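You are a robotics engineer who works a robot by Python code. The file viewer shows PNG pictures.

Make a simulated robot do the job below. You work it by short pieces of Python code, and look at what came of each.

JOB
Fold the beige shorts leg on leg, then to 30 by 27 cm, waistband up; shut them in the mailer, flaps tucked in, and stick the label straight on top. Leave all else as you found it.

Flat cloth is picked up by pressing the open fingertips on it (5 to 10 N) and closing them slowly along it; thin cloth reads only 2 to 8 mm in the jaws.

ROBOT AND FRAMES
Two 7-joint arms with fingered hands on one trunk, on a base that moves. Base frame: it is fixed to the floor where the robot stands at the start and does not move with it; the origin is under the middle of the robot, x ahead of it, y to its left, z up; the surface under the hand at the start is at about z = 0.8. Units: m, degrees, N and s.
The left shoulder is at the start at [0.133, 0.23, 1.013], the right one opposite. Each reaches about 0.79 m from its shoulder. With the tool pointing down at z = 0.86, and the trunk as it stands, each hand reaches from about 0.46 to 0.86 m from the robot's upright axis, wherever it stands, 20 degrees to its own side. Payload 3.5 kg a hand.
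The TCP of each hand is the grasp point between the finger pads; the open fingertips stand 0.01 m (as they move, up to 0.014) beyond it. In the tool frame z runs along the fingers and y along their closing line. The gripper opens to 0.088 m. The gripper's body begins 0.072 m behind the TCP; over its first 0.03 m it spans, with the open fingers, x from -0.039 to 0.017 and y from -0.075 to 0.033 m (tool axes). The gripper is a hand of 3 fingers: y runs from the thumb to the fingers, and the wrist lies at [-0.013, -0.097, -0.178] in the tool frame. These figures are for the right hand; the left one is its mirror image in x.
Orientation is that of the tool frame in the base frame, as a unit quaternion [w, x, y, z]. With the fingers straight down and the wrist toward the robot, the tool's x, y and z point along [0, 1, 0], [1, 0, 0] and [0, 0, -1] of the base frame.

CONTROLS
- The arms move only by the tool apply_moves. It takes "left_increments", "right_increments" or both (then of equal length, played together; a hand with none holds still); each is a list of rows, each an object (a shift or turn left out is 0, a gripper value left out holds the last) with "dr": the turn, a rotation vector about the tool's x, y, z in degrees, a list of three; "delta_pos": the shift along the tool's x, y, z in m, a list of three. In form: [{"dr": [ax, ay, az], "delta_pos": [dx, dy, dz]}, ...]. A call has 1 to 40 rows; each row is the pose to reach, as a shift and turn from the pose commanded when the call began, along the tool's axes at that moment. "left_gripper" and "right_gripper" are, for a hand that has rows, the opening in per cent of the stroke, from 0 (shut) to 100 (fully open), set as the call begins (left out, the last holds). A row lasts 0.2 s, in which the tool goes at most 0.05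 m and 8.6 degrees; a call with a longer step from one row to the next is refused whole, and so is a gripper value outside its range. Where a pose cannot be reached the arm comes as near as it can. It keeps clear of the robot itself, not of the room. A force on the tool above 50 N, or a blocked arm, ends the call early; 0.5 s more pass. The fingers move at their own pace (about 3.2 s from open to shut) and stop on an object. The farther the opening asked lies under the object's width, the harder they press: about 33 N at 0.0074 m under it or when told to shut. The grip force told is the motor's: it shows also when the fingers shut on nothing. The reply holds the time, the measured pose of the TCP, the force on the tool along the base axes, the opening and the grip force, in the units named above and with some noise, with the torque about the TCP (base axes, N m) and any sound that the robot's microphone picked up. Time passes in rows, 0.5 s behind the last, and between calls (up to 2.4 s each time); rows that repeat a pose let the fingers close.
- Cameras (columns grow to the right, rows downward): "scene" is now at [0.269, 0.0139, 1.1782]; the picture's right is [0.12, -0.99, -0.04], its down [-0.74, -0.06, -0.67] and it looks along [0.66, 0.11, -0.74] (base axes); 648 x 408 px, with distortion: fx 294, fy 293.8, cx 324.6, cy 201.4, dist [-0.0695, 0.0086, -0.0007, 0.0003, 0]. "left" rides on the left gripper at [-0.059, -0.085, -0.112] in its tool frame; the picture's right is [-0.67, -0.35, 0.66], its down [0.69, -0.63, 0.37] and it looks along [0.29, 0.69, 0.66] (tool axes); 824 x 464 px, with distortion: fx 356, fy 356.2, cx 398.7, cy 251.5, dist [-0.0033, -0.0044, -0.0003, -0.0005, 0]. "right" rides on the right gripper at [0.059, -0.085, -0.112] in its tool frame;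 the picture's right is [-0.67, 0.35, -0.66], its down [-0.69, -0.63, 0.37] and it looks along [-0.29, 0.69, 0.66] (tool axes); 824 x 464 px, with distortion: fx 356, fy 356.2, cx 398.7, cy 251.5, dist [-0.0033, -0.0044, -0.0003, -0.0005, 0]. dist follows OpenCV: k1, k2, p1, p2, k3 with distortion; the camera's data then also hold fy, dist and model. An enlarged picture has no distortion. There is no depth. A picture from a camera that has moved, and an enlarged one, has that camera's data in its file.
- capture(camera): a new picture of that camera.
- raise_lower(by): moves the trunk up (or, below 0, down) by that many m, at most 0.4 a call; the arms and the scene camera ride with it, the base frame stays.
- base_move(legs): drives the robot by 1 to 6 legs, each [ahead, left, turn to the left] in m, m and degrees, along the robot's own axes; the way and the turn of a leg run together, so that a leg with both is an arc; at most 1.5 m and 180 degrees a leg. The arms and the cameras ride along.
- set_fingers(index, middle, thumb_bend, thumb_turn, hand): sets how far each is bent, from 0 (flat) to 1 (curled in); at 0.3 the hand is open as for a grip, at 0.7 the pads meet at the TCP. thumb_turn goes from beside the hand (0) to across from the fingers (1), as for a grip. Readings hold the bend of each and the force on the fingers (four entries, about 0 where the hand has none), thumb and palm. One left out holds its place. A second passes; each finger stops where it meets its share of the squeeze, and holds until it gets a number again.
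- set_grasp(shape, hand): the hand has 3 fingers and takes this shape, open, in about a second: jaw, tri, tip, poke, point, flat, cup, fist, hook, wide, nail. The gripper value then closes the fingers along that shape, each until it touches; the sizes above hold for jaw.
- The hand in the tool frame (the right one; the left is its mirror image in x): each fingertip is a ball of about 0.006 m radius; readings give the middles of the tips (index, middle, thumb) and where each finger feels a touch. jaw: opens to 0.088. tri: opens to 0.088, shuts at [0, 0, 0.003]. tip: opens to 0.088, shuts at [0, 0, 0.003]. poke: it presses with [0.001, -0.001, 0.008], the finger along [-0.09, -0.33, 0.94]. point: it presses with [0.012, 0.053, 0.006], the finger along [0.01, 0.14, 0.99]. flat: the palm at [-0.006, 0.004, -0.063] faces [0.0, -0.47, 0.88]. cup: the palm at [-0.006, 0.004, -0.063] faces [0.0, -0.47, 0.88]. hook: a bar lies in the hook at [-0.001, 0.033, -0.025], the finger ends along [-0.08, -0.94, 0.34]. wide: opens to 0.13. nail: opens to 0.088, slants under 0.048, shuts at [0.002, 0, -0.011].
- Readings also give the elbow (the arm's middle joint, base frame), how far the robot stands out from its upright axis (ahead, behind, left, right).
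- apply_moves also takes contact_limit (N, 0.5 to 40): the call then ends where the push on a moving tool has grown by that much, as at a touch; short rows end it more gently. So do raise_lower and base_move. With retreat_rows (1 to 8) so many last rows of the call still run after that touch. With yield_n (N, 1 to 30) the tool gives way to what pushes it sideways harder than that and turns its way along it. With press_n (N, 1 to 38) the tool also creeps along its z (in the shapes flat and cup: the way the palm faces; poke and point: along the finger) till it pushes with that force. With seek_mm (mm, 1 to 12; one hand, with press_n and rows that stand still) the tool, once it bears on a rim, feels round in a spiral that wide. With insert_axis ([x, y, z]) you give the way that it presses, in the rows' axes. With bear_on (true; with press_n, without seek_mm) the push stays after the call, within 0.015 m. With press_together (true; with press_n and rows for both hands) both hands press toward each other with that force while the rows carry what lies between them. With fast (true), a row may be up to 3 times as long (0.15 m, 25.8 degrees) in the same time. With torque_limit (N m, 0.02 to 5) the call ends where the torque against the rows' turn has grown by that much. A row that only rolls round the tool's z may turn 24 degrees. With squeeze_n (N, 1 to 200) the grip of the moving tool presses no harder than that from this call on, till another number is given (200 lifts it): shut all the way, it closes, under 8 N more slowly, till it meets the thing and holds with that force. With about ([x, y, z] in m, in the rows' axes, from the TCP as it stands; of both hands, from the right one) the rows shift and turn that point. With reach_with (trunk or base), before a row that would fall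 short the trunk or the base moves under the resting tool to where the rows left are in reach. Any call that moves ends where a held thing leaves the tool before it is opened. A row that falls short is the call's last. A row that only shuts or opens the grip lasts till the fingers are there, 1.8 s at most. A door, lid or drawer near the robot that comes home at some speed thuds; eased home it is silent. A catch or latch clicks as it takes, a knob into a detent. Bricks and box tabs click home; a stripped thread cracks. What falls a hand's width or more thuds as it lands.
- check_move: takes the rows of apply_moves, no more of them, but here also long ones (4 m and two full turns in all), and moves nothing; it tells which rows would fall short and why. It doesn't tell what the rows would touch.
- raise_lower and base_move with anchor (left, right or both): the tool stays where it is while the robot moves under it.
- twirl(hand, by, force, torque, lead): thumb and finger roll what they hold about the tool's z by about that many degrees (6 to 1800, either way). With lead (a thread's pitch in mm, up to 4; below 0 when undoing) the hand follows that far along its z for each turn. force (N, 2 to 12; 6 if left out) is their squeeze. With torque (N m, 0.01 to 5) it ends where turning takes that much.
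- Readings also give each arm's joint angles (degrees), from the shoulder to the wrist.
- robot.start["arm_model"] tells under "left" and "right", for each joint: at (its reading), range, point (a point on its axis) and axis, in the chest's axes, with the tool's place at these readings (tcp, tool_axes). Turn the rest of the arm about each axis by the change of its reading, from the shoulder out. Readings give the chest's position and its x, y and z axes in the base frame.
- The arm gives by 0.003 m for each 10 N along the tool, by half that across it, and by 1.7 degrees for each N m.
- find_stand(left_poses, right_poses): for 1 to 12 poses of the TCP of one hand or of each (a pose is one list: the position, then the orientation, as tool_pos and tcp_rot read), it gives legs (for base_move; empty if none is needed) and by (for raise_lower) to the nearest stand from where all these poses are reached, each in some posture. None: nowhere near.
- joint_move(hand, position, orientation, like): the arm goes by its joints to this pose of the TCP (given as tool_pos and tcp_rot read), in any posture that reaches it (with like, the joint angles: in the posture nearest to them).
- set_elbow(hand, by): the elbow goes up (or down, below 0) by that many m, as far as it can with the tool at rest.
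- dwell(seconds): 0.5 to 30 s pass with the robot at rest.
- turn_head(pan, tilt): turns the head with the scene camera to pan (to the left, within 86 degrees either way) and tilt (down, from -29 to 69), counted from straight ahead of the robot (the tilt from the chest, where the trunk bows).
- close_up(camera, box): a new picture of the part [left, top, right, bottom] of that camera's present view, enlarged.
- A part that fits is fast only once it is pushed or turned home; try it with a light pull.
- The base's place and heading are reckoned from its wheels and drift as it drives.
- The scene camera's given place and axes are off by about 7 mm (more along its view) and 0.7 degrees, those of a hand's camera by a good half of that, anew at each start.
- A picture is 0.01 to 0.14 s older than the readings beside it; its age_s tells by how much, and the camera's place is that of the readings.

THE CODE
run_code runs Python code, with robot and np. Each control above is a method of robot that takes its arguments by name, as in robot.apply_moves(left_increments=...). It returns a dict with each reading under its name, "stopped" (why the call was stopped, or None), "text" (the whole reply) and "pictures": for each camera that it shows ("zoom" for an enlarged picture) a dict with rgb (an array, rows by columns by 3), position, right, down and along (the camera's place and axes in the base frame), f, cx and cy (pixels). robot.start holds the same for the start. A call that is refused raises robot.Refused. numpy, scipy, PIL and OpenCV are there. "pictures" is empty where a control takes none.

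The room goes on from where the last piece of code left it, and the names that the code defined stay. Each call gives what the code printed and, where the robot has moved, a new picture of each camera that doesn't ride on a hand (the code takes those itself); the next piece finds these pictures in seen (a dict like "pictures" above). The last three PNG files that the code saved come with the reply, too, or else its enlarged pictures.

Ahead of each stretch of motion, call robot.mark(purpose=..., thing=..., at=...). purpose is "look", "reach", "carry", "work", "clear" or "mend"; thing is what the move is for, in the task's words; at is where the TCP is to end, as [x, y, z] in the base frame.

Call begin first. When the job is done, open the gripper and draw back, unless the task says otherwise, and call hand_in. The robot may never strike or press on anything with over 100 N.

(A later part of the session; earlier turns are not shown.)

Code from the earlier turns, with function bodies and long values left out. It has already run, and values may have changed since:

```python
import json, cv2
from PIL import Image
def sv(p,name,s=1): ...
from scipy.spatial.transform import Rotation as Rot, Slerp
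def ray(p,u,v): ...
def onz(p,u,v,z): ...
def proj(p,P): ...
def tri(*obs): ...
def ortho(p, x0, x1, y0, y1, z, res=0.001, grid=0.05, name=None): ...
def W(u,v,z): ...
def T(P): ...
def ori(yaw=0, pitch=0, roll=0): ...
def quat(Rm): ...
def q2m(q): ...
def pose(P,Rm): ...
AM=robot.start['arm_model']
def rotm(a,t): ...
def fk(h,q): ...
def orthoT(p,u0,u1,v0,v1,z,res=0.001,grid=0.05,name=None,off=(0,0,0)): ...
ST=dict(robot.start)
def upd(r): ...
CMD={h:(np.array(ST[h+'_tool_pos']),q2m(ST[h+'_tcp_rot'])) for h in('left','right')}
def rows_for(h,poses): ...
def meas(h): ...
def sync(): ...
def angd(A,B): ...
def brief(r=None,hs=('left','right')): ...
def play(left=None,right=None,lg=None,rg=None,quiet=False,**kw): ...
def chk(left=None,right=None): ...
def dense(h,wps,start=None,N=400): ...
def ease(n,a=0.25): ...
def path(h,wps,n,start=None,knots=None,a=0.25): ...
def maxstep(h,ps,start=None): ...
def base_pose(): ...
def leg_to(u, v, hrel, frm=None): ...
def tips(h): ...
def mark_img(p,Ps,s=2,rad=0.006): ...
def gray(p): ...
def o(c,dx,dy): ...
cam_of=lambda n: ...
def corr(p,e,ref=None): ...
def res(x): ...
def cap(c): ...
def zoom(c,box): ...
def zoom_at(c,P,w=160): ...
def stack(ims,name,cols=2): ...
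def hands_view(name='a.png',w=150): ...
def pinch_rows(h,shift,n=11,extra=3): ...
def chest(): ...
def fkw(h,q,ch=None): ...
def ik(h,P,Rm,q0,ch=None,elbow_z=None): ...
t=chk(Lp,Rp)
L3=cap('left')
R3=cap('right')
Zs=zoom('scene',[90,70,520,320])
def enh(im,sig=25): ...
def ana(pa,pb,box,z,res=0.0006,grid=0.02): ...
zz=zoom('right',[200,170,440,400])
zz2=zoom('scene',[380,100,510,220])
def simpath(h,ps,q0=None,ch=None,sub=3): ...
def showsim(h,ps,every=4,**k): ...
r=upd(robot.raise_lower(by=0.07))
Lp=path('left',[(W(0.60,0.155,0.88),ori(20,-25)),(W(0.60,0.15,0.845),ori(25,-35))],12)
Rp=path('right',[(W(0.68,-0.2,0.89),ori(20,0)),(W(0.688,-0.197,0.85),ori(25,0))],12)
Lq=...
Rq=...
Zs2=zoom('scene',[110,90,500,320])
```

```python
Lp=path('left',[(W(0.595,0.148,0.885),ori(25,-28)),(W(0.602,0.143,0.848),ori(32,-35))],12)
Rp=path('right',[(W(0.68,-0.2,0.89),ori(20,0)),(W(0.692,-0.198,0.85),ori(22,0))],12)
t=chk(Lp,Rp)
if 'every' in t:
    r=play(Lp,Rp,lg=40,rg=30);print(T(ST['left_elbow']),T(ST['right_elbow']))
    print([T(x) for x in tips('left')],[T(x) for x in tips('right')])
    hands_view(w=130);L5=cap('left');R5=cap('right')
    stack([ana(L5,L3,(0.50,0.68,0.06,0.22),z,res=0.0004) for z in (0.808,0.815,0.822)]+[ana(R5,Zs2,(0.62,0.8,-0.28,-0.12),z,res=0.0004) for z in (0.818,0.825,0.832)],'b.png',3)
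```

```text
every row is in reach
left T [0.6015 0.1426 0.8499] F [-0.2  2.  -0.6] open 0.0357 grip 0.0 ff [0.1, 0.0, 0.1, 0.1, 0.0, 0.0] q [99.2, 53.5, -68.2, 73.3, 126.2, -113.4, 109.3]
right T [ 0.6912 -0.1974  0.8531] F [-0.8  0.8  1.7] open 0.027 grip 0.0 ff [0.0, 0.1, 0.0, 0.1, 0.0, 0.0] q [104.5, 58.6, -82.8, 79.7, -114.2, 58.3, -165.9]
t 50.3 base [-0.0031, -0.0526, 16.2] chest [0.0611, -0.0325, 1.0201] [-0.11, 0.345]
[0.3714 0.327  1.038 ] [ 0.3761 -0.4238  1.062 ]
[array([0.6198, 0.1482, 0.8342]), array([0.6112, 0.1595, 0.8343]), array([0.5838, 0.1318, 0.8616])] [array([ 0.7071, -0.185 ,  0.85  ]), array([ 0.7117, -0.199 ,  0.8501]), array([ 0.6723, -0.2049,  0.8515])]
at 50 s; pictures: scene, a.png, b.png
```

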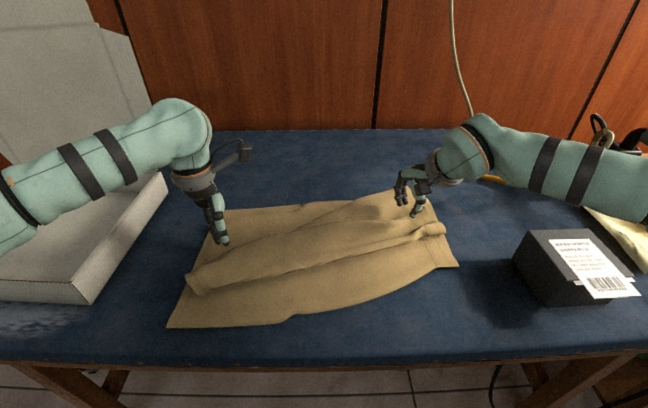

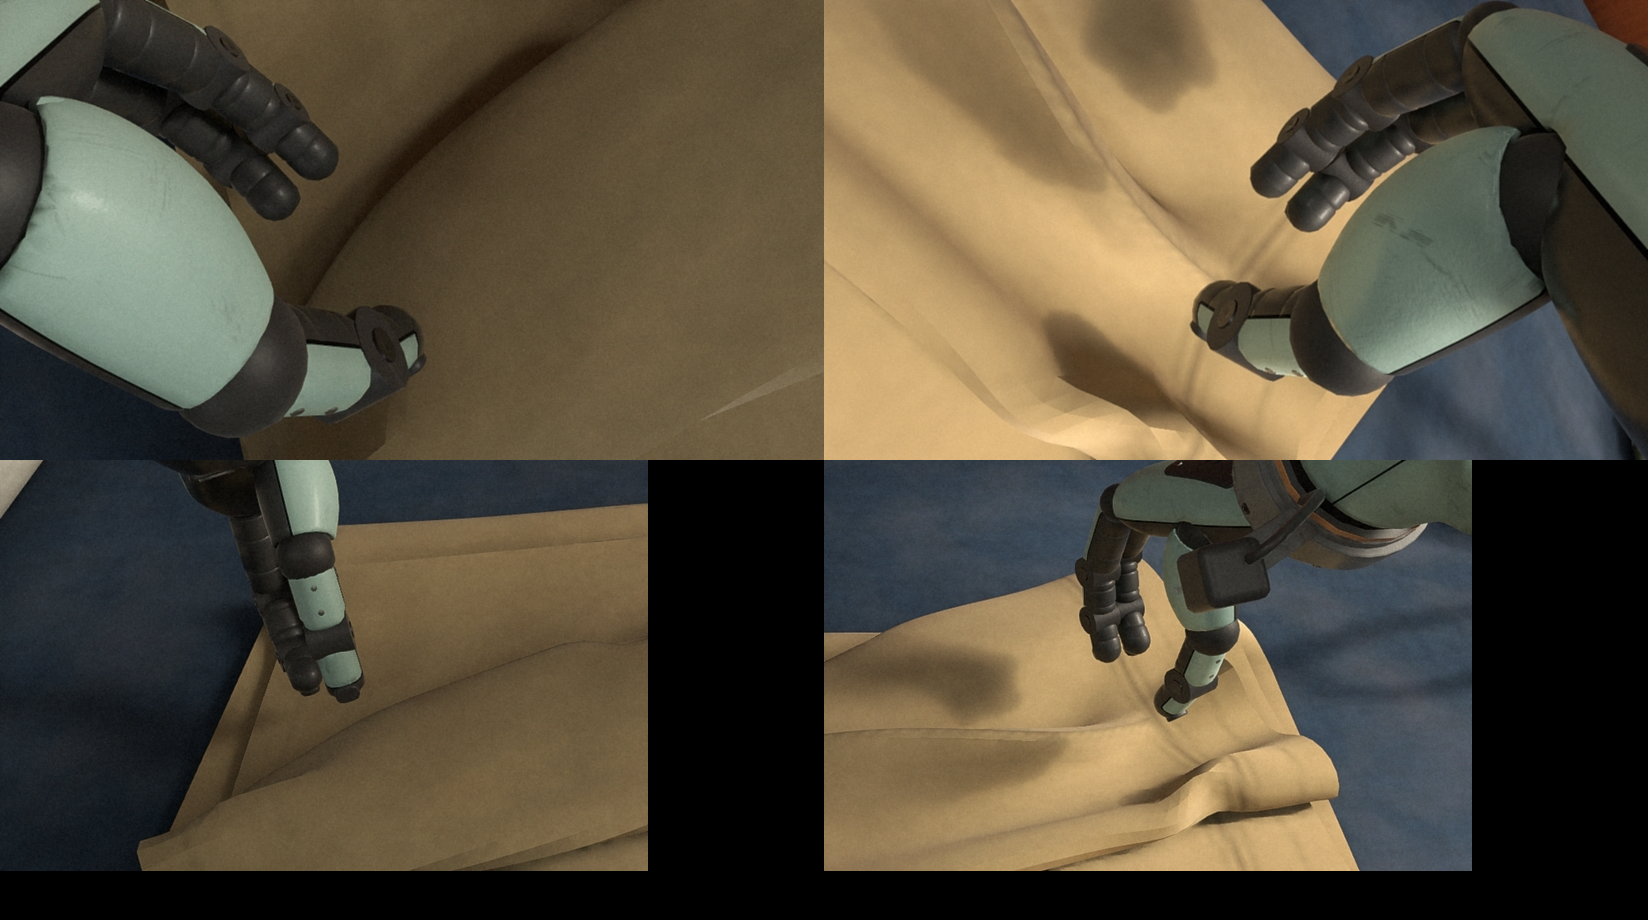

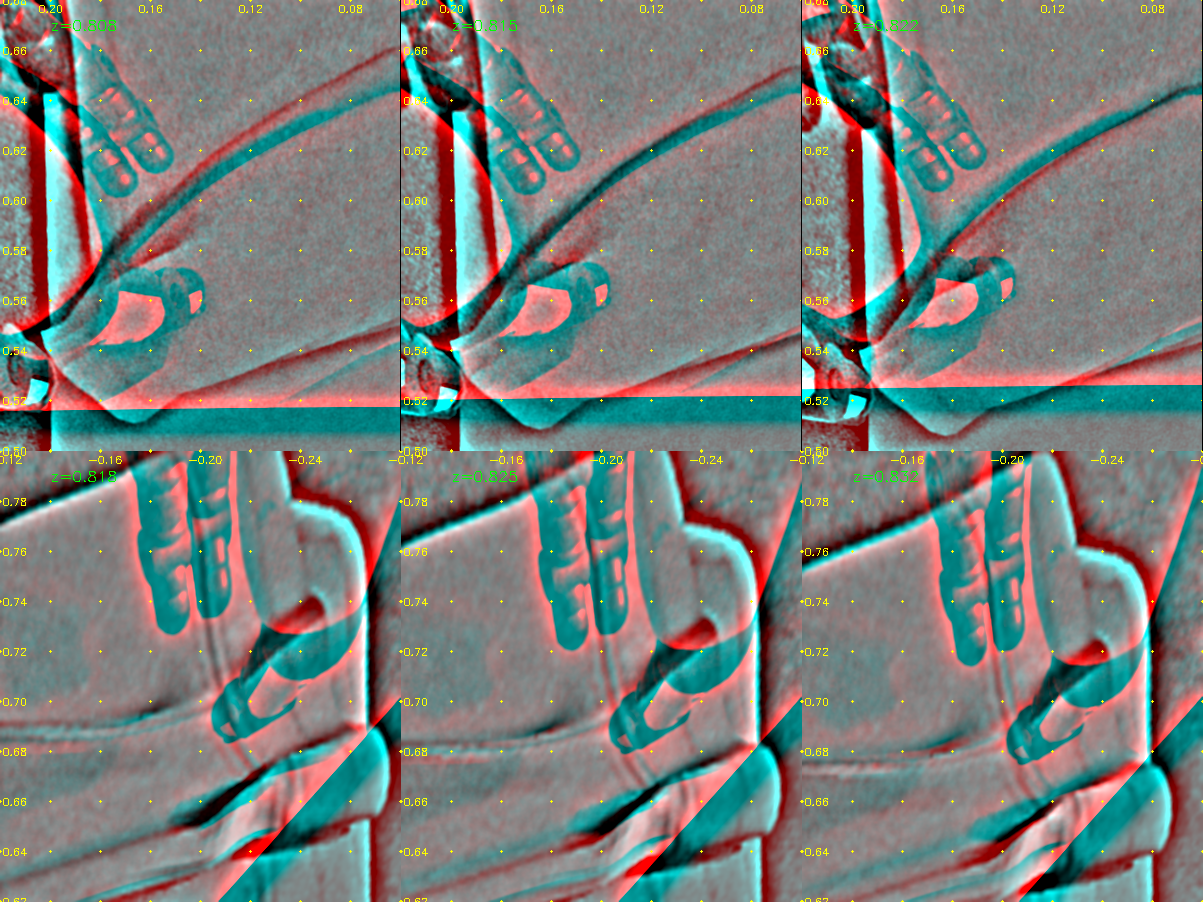

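```python
hd=np.array([np.cos(np.radians(32)),np.sin(np.radians(32)),0])
a=np.array([0.602,0.143,0.8275]);b=a-hd*0.026
Lp=path('left',[(W(*a),ori(32,-35))],4);Lp+=path('left',[(W(*b),ori(32,-35))],6,start=Lp[-1]);Lp+=[Lp[-1]]*2
Rp=path('right',[(W(0.691,-0.198,0.8145),ori(22,0))],10);Rp+=[Rp[-1]]*2
r=play(Lp,Rp)
print([T(x) for x in tips('left')],[T(x) for x in tips('right')])
hands_view(w=130)
```

```text
left T [0.5793 0.1295 0.8279] F [1.1 1.7 0.2] open 0.0357 grip 0.1 ff [0.0, 0.0, 0.1, 0.0, 0.0, 0.1] q [96.7, 54.9, -69.0, 81.1, 123.8, -109.9, 113.3]
right T [ 0.6918 -0.1982  0.8148] F [-1.3  1.6  1.9] open 0.0273 grip 0.0 ff [0.0, 0.0, 0.0, 0.0, 0.0, 0.0] q [100.6, 57.1, -83.3, 79.0, -116.4, 54.2, -163.2]
t 52.8 base [-0.0031, -0.0526, 16.2] chest [0.0609, -0.0326, 1.0202] [-0.11, 0.345]
[array([0.5976, 0.1351, 0.8122]), array([0.5891, 0.1463, 0.8123]), array([0.5617, 0.1187, 0.8396])] [array([ 0.7077, -0.1858,  0.8117]), array([ 0.7124, -0.1998,  0.8118]), array([ 0.6729, -0.2057,  0.8132])]
at 53 s; pictures: scene, a.png
```

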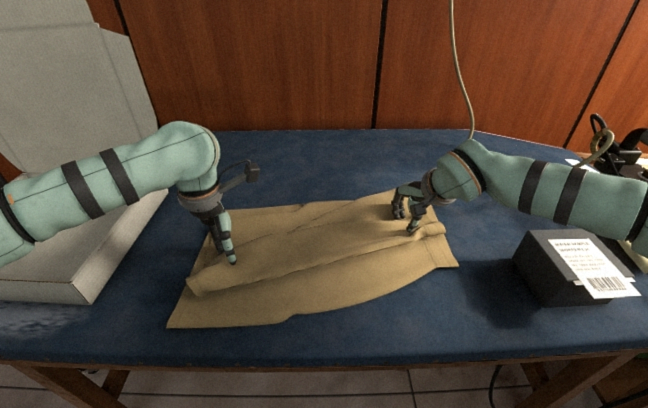

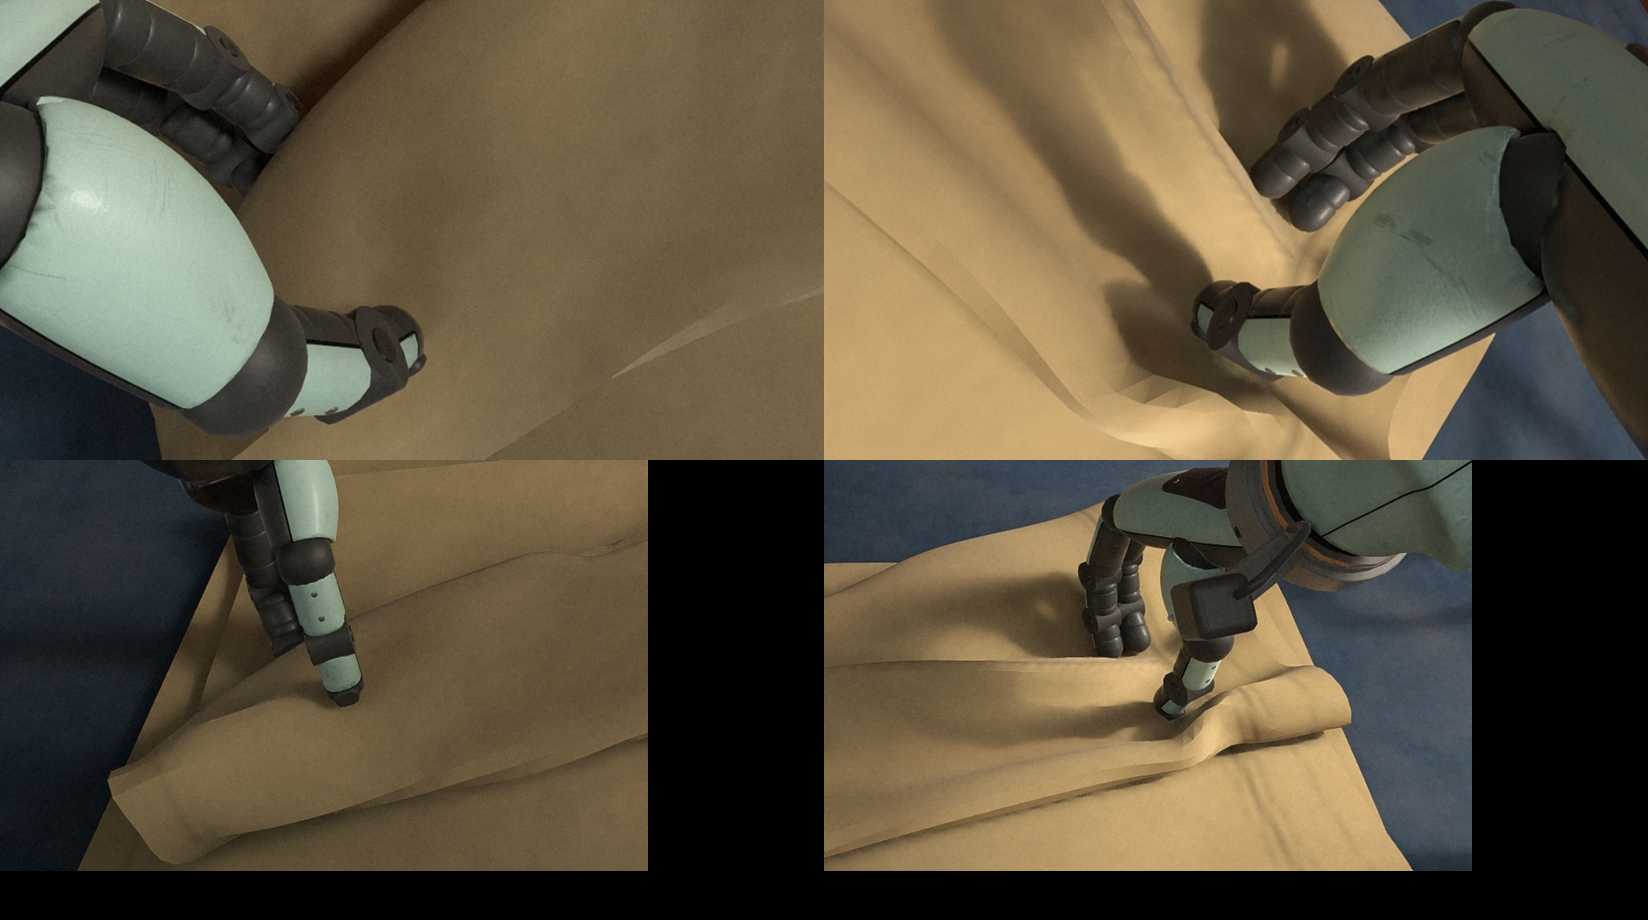

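```python
r=play([CMD['left']]*7,[CMD['right']]*7,lg=0,rg=0)
print(ST['left_fingertips'],ST['right_fingertips'])
hands_view(w=130)
```

```text
left T [0.5793 0.1295 0.828 ] F [1.  1.2 0.4] open 0.0 grip 33.2 ff [0.0, 0.0, 0.0, 0.0, 0.1, 0.0] q [96.7, 54.9, -69.0, 81.0, 123.8, -110.0, 113.3]
right T [ 0.6917 -0.198   0.8153] F [-1.3  2.5  2.6] open 0.0 grip 32.6 ff [0.1, 0.1, 0.0, 0.1, 0.0, 0.0] q [100.7, 57.1, -83.3, 79.0, -116.4, 54.3, -163.3]
t 56.4 base [-0.0031, -0.0526, 16.2] chest [0.0608, -0.0325, 1.0202] [-0.11, 0.345]
[[-0.0054, 0.0026, 0.0036], [0.0089, 0.0014, 0.0024], [0.0, -0.01, 0.0026]] [[0.0064, 0.0006, 0.0029], [-0.0094, 0.0001, 0.0039], [-0.001, -0.0059, 0.003]]
at 56 s; pictures: scene, a.png
```

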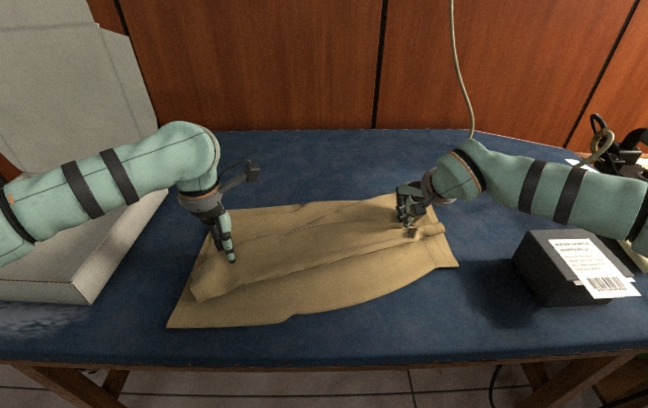

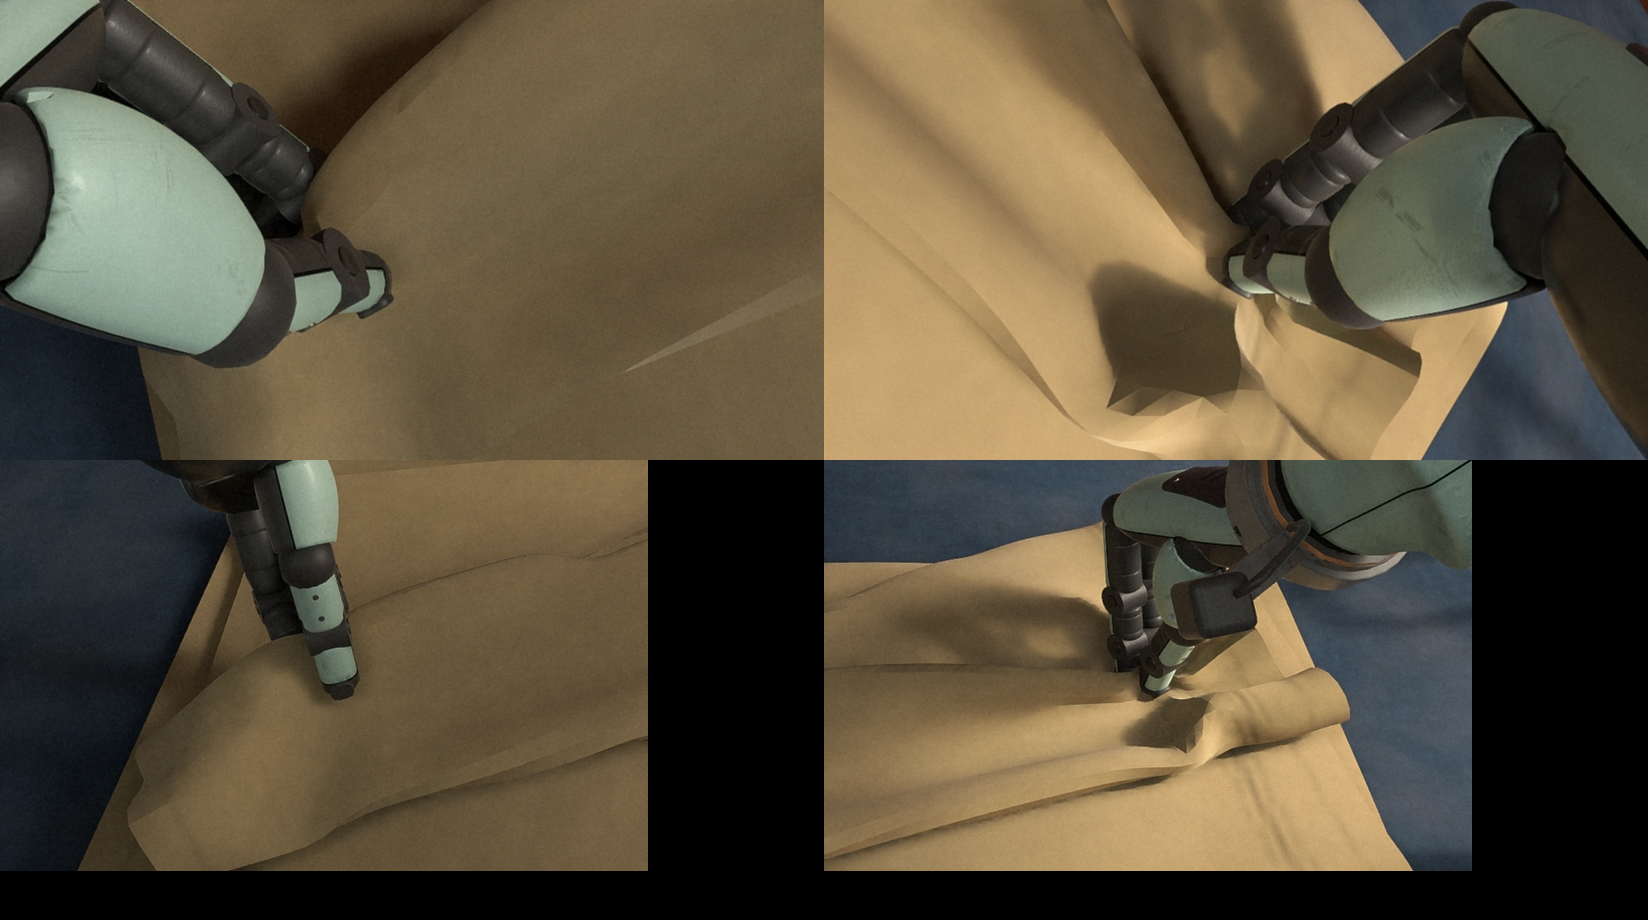

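```python
robot.mark(purpose='mend',thing='beige shorts: side seam onto side seam',at=[float(x) for x in W(0.48,0.12,0.83)])
Lp=path('left',[(W(0.565,0.128,0.865),ori(25,-22)),(W(0.525,0.124,0.89),ori(14,0))],10)
Rp=path('right',[(W(0.678,-0.202,0.855),ori(22,3)),(W(0.635,-0.214,0.88),ori(22,12))],10)
t=chk(Lp,Rp)
if 'every' in t:
    r=play(Lp,Rp);print(T(ST['left_elbow']),T(ST['right_elbow']))
    hands_view(w=160);sv(zoom('scene',[110,130,500,360]),'s.png',2)
```

```text
every row is in reach
left T [0.5248 0.1236 0.8901] F [ 1.  -0.9  0.5] open 0.0 grip 32.8 ff [0.0, 0.0, 0.0, 0.1, 0.0, 0.0] q [99.0, 67.8, -66.7, 123.4, 97.0, -111.1, 126.7]
right T [ 0.6347 -0.214   0.8797] F [-1.1  3.9  1.2] open 0.0 grip 33.2 ff [0.0, 0.0, 0.1, 0.1, 0.0, 0.0] q [100.2, 74.4, -79.2, 106.2, -132.3, 51.5, -143.1]
t 58.9 base [-0.003, -0.0526, 16.2] chest [0.0606, -0.0329, 1.0202] [-0.11, 0.345]
[0.3291 0.386  1.062 ] [ 0.325  -0.4909  1.07  ]
at 59 s; pictures: scene, a.png, s.png
```

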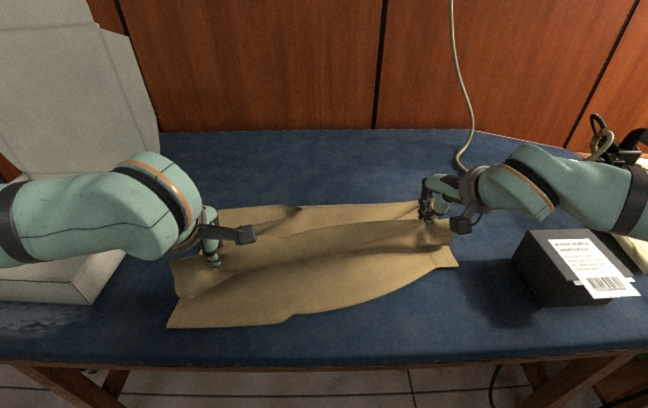

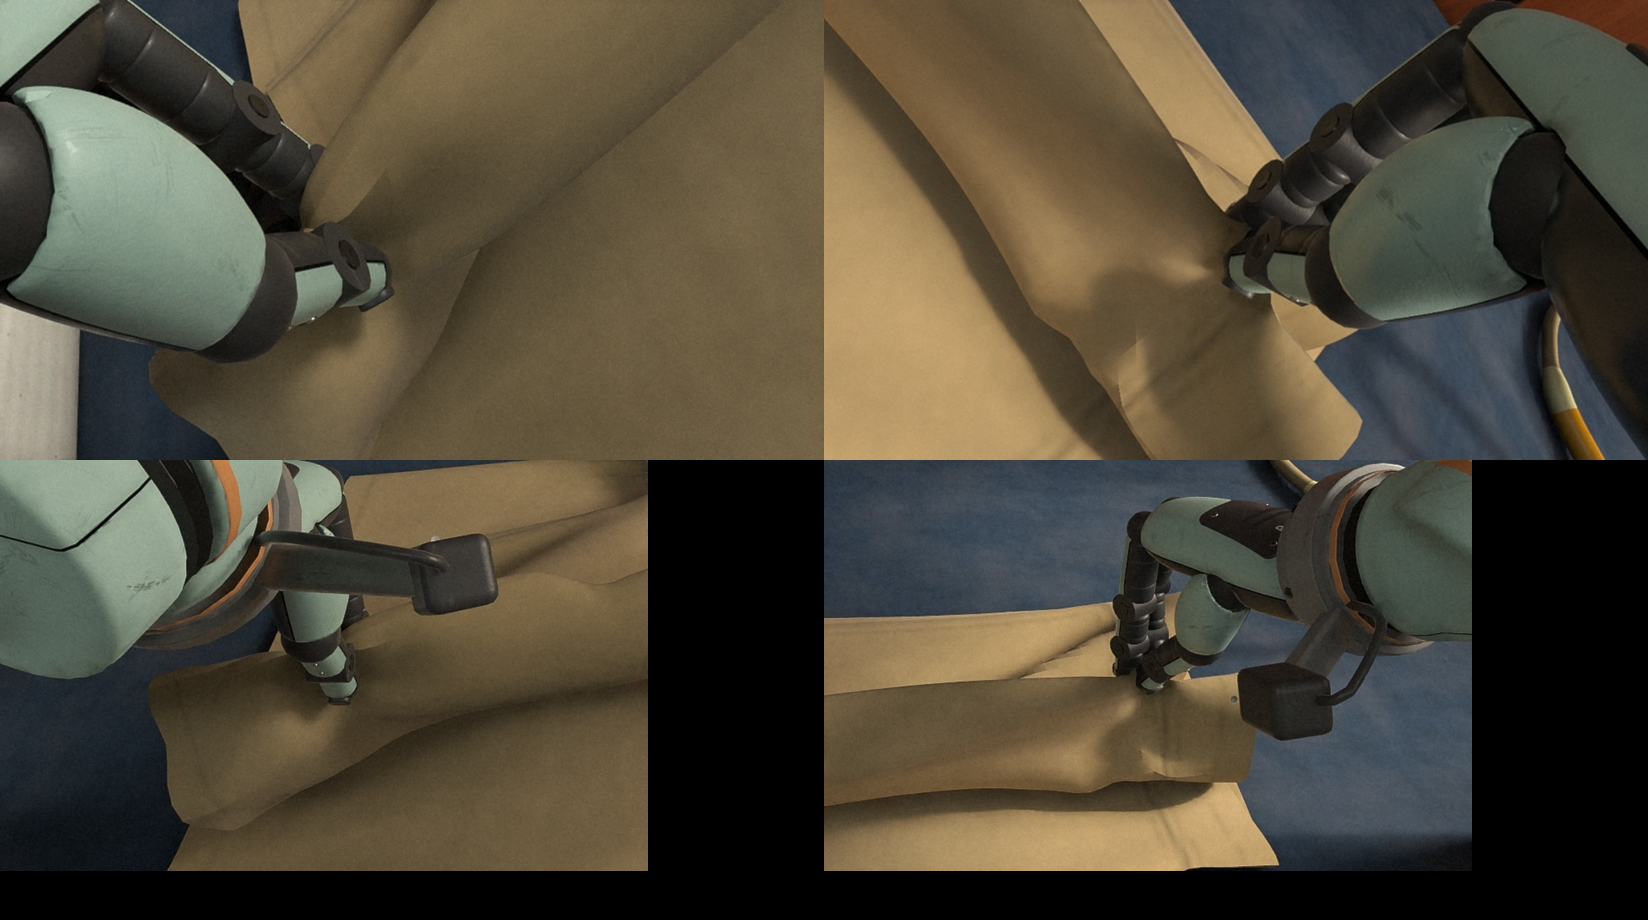

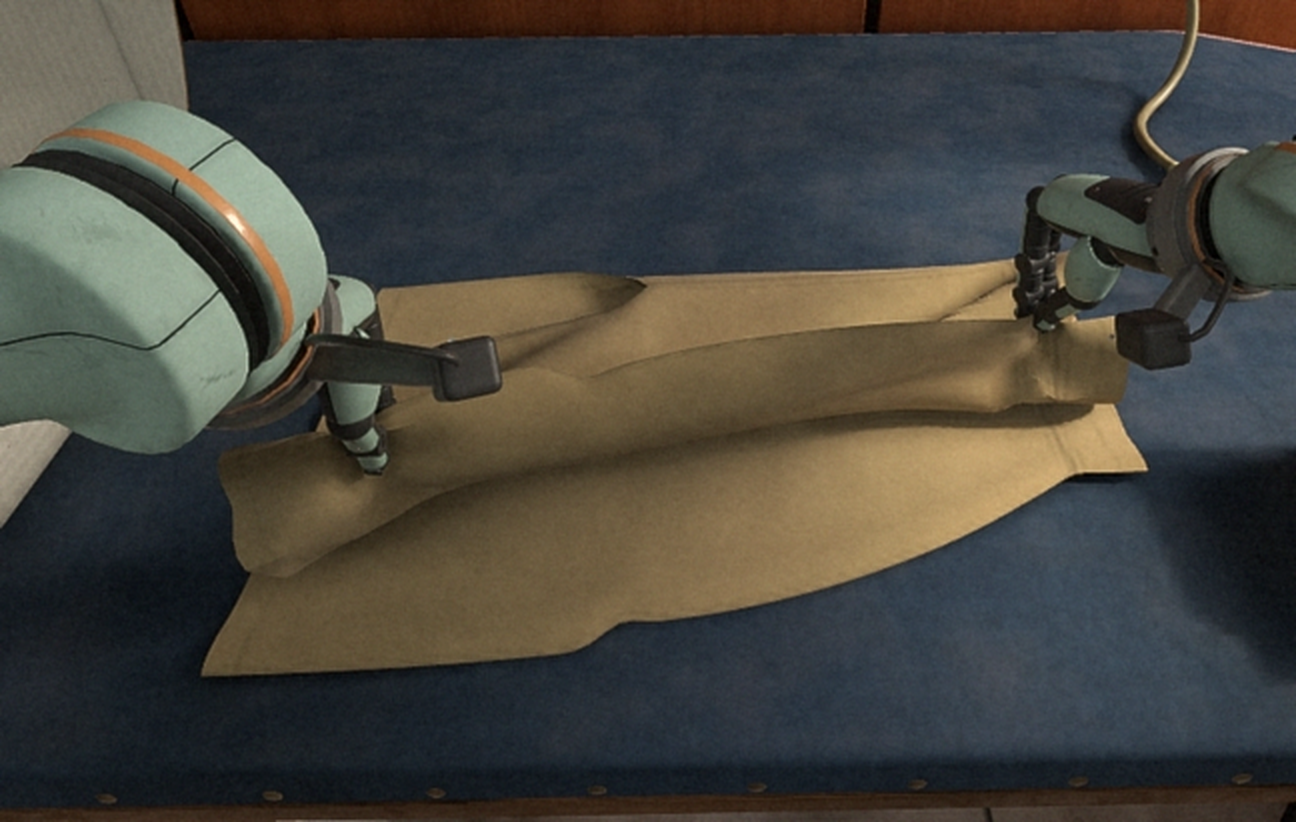

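```python
Lp=path('left',[(W(0.495,0.123,0.878),ori(8,12)),(W(0.478,0.122,0.845),ori(5,19))],9)
Rp=path('right',[(W(0.61,-0.223,0.868),ori(22,18)),(W(0.595,-0.227,0.845),ori(22,22))],9)
t=chk(Lp,Rp);showsim('left',Lp,3)
if 'every' in t:
    r=play(Lp,Rp);print(T(ST['left_elbow']),T(ST['right_elbow']))
    hands_view(w=160);Zs=zoom('scene',[110,130,500,360]);sv(Zs,'s.png',2)
    orthoT(Zs,0.40,0.86,-0.34,0.28,0.81,res=0.0006,grid=0.02,name='b.png');
```

```text
every row is in reach
l 2 [  97.   69.  -67.  129.   90. -111.  128.] elbow [0.324 0.392 1.055] wrist [0.398 0.114 1.055] err 0.000
l 5 [  92.   71.  -68.  139.   78. -112.  133.] elbow [0.316 0.402 1.042] wrist [0.355 0.118 1.025] err 0.000
l 8 [  86.   70.  -72.  144.   64. -114.  136.] elbow [0.312 0.407 1.015] wrist [0.328 0.122 0.982] err 0.000
left T [0.4784 0.1204 0.8458] F [ 2.  -8.2  0.9] open 0.0 grip 32.9 ff [0.1, 0.0, 0.1, 0.1, 0.0, 0.0] q [77.5, 67.0, -62.1, 144.4, 65.5, -119.5, 134.3]
right T [ 0.5938 -0.2253  0.8453] F [-2.  10.2  2.9] open 0.0 grip 33.1 ff [0.0, 0.0, 0.0, 0.0, 0.1, 0.0] q [85.3, 81.2, -73.9, 120.8, -160.5, 46.4, -120.6]
t 61.5 base [-0.0031, -0.0526, 16.2] chest [0.0601, -0.0333, 1.0203] [-0.11, 0.345]
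[0.3081 0.4082 0.983 ] [ 0.2888 -0.5257  1.04  ]
at 62 s; pictures: scene, a.png, s.png, b.png
```

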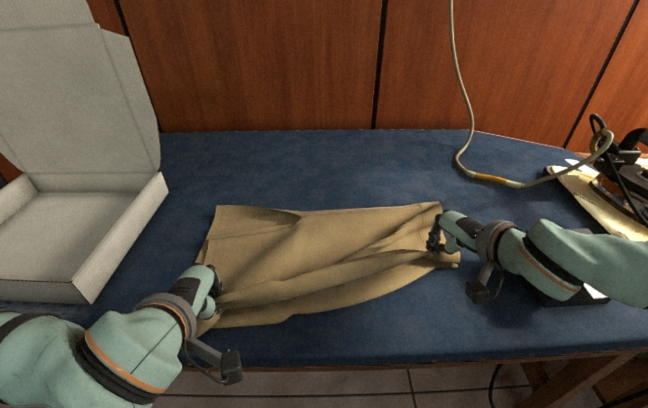

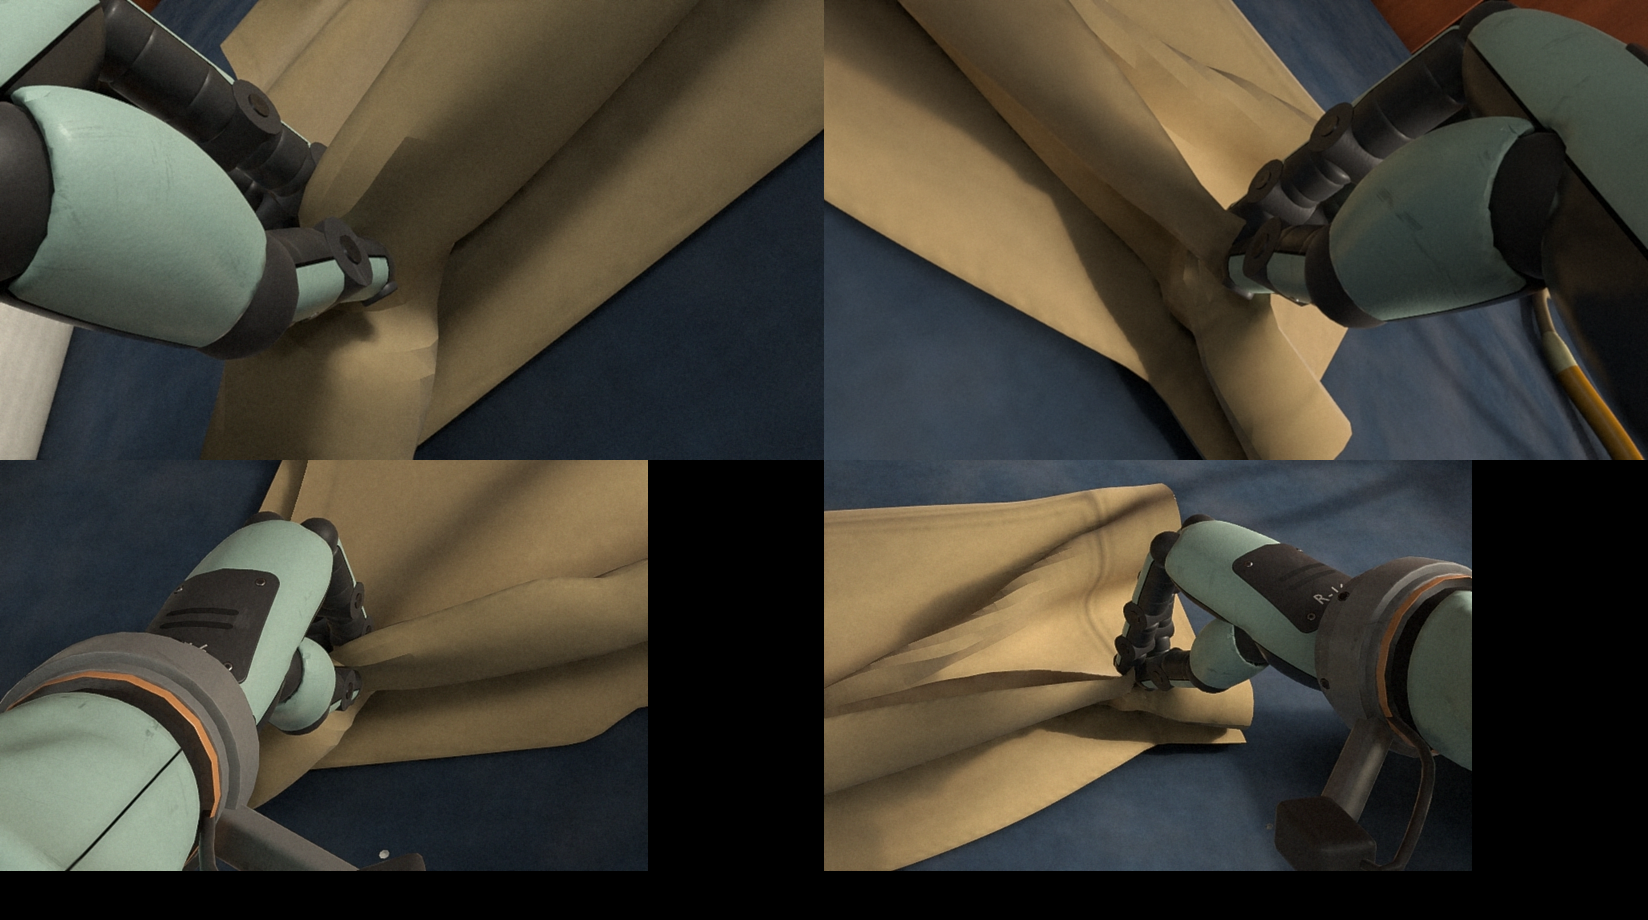

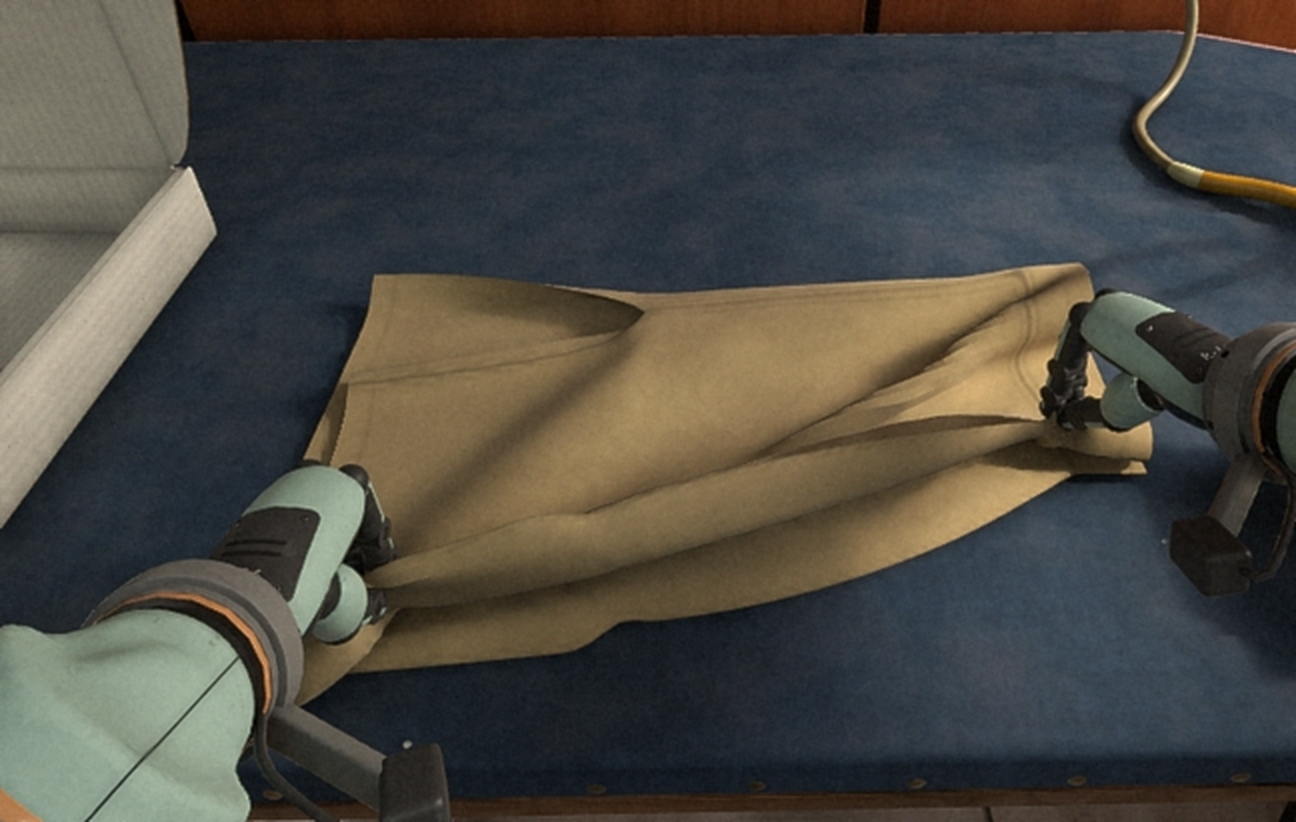

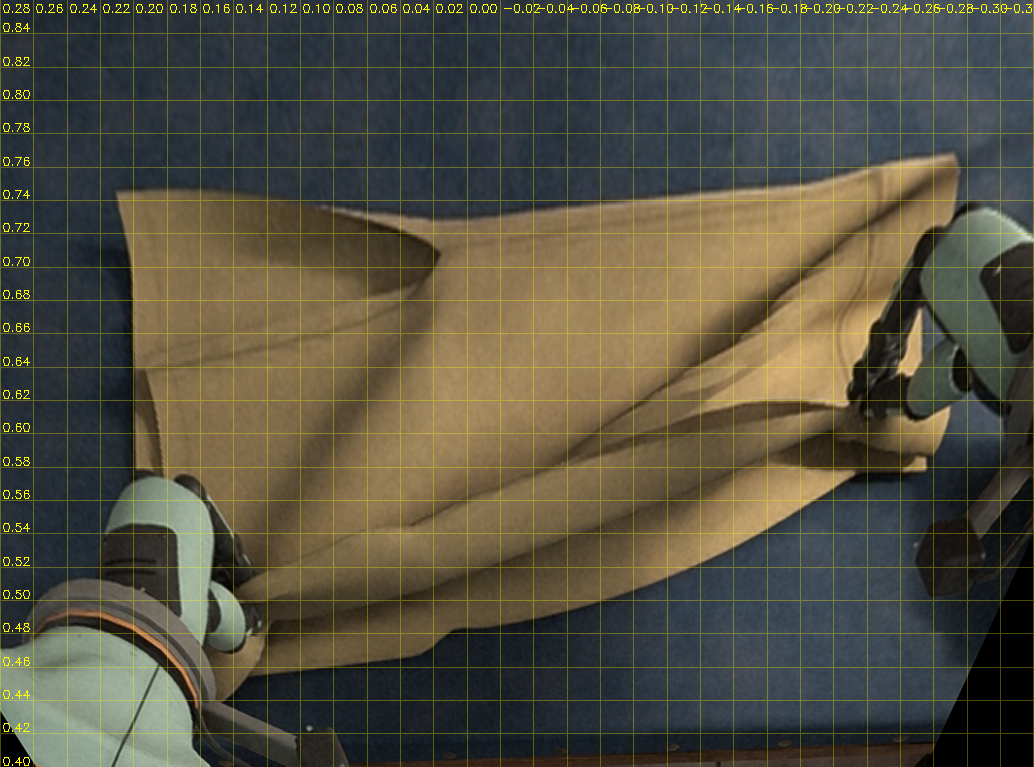

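```python
robot.mark(purpose='mend',thing='beige shorts: let go of the caught layer',at=[float(x) for x in W(0.485,0.13,0.89)])
Lp=path('left',[(W(0.479,0.113,0.842),ori(5,19))],2);Lp+=[Lp[-1]]*2
Lp+=path('left',[(W(0.478,0.118,0.865),ori(0,15)),(W(0.48,0.15,0.905),ori(-10,8))],8,start=Lp[-1])
t=chk(Lp,None)
if 'every' in t:
    r=play(Lp,None,lg=45);print(T(ST['left_elbow']),T(ST['right_elbow']))
    L6=cap('left');stack([L6,cap('right')],'a.png');Zs=zoom('scene',[110,130,500,360]);sv(Zs,'s.png',2)
    orthoT(Zs,0.40,0.86,-0.34,0.28,0.81,res=0.0006,grid=0.02,name='b.png');
```

```text
every row is in reach
left T [0.4789 0.1504 0.9051] F [-1.3  1.2 -0.2] open 0.0403 grip 0.2 ff [0.0, 0.1, 0.1, 0.0, 0.0, 0.0] q [80.5, 83.8, -47.5, 138.7, 85.5, -89.0, 95.0]
right T [ 0.5949 -0.2273  0.8447] F [-0.6  1.8  2.4] open 0.0 grip 32.9 ff [0.0, 0.1, 0.0, 0.0, 0.0, 0.1] q [85.3, 81.4, -74.0, 120.4, -160.2, 46.1, -120.9]
t 64.2 base [-0.0031, -0.0526, 16.2] chest [0.0597, -0.0328, 1.0203] [-0.11, 0.345]
[0.253  0.4498 1.048 ] [ 0.2876 -0.5264  1.04  ]
at 64 s; pictures: scene, a.png, s.png, b.png
```

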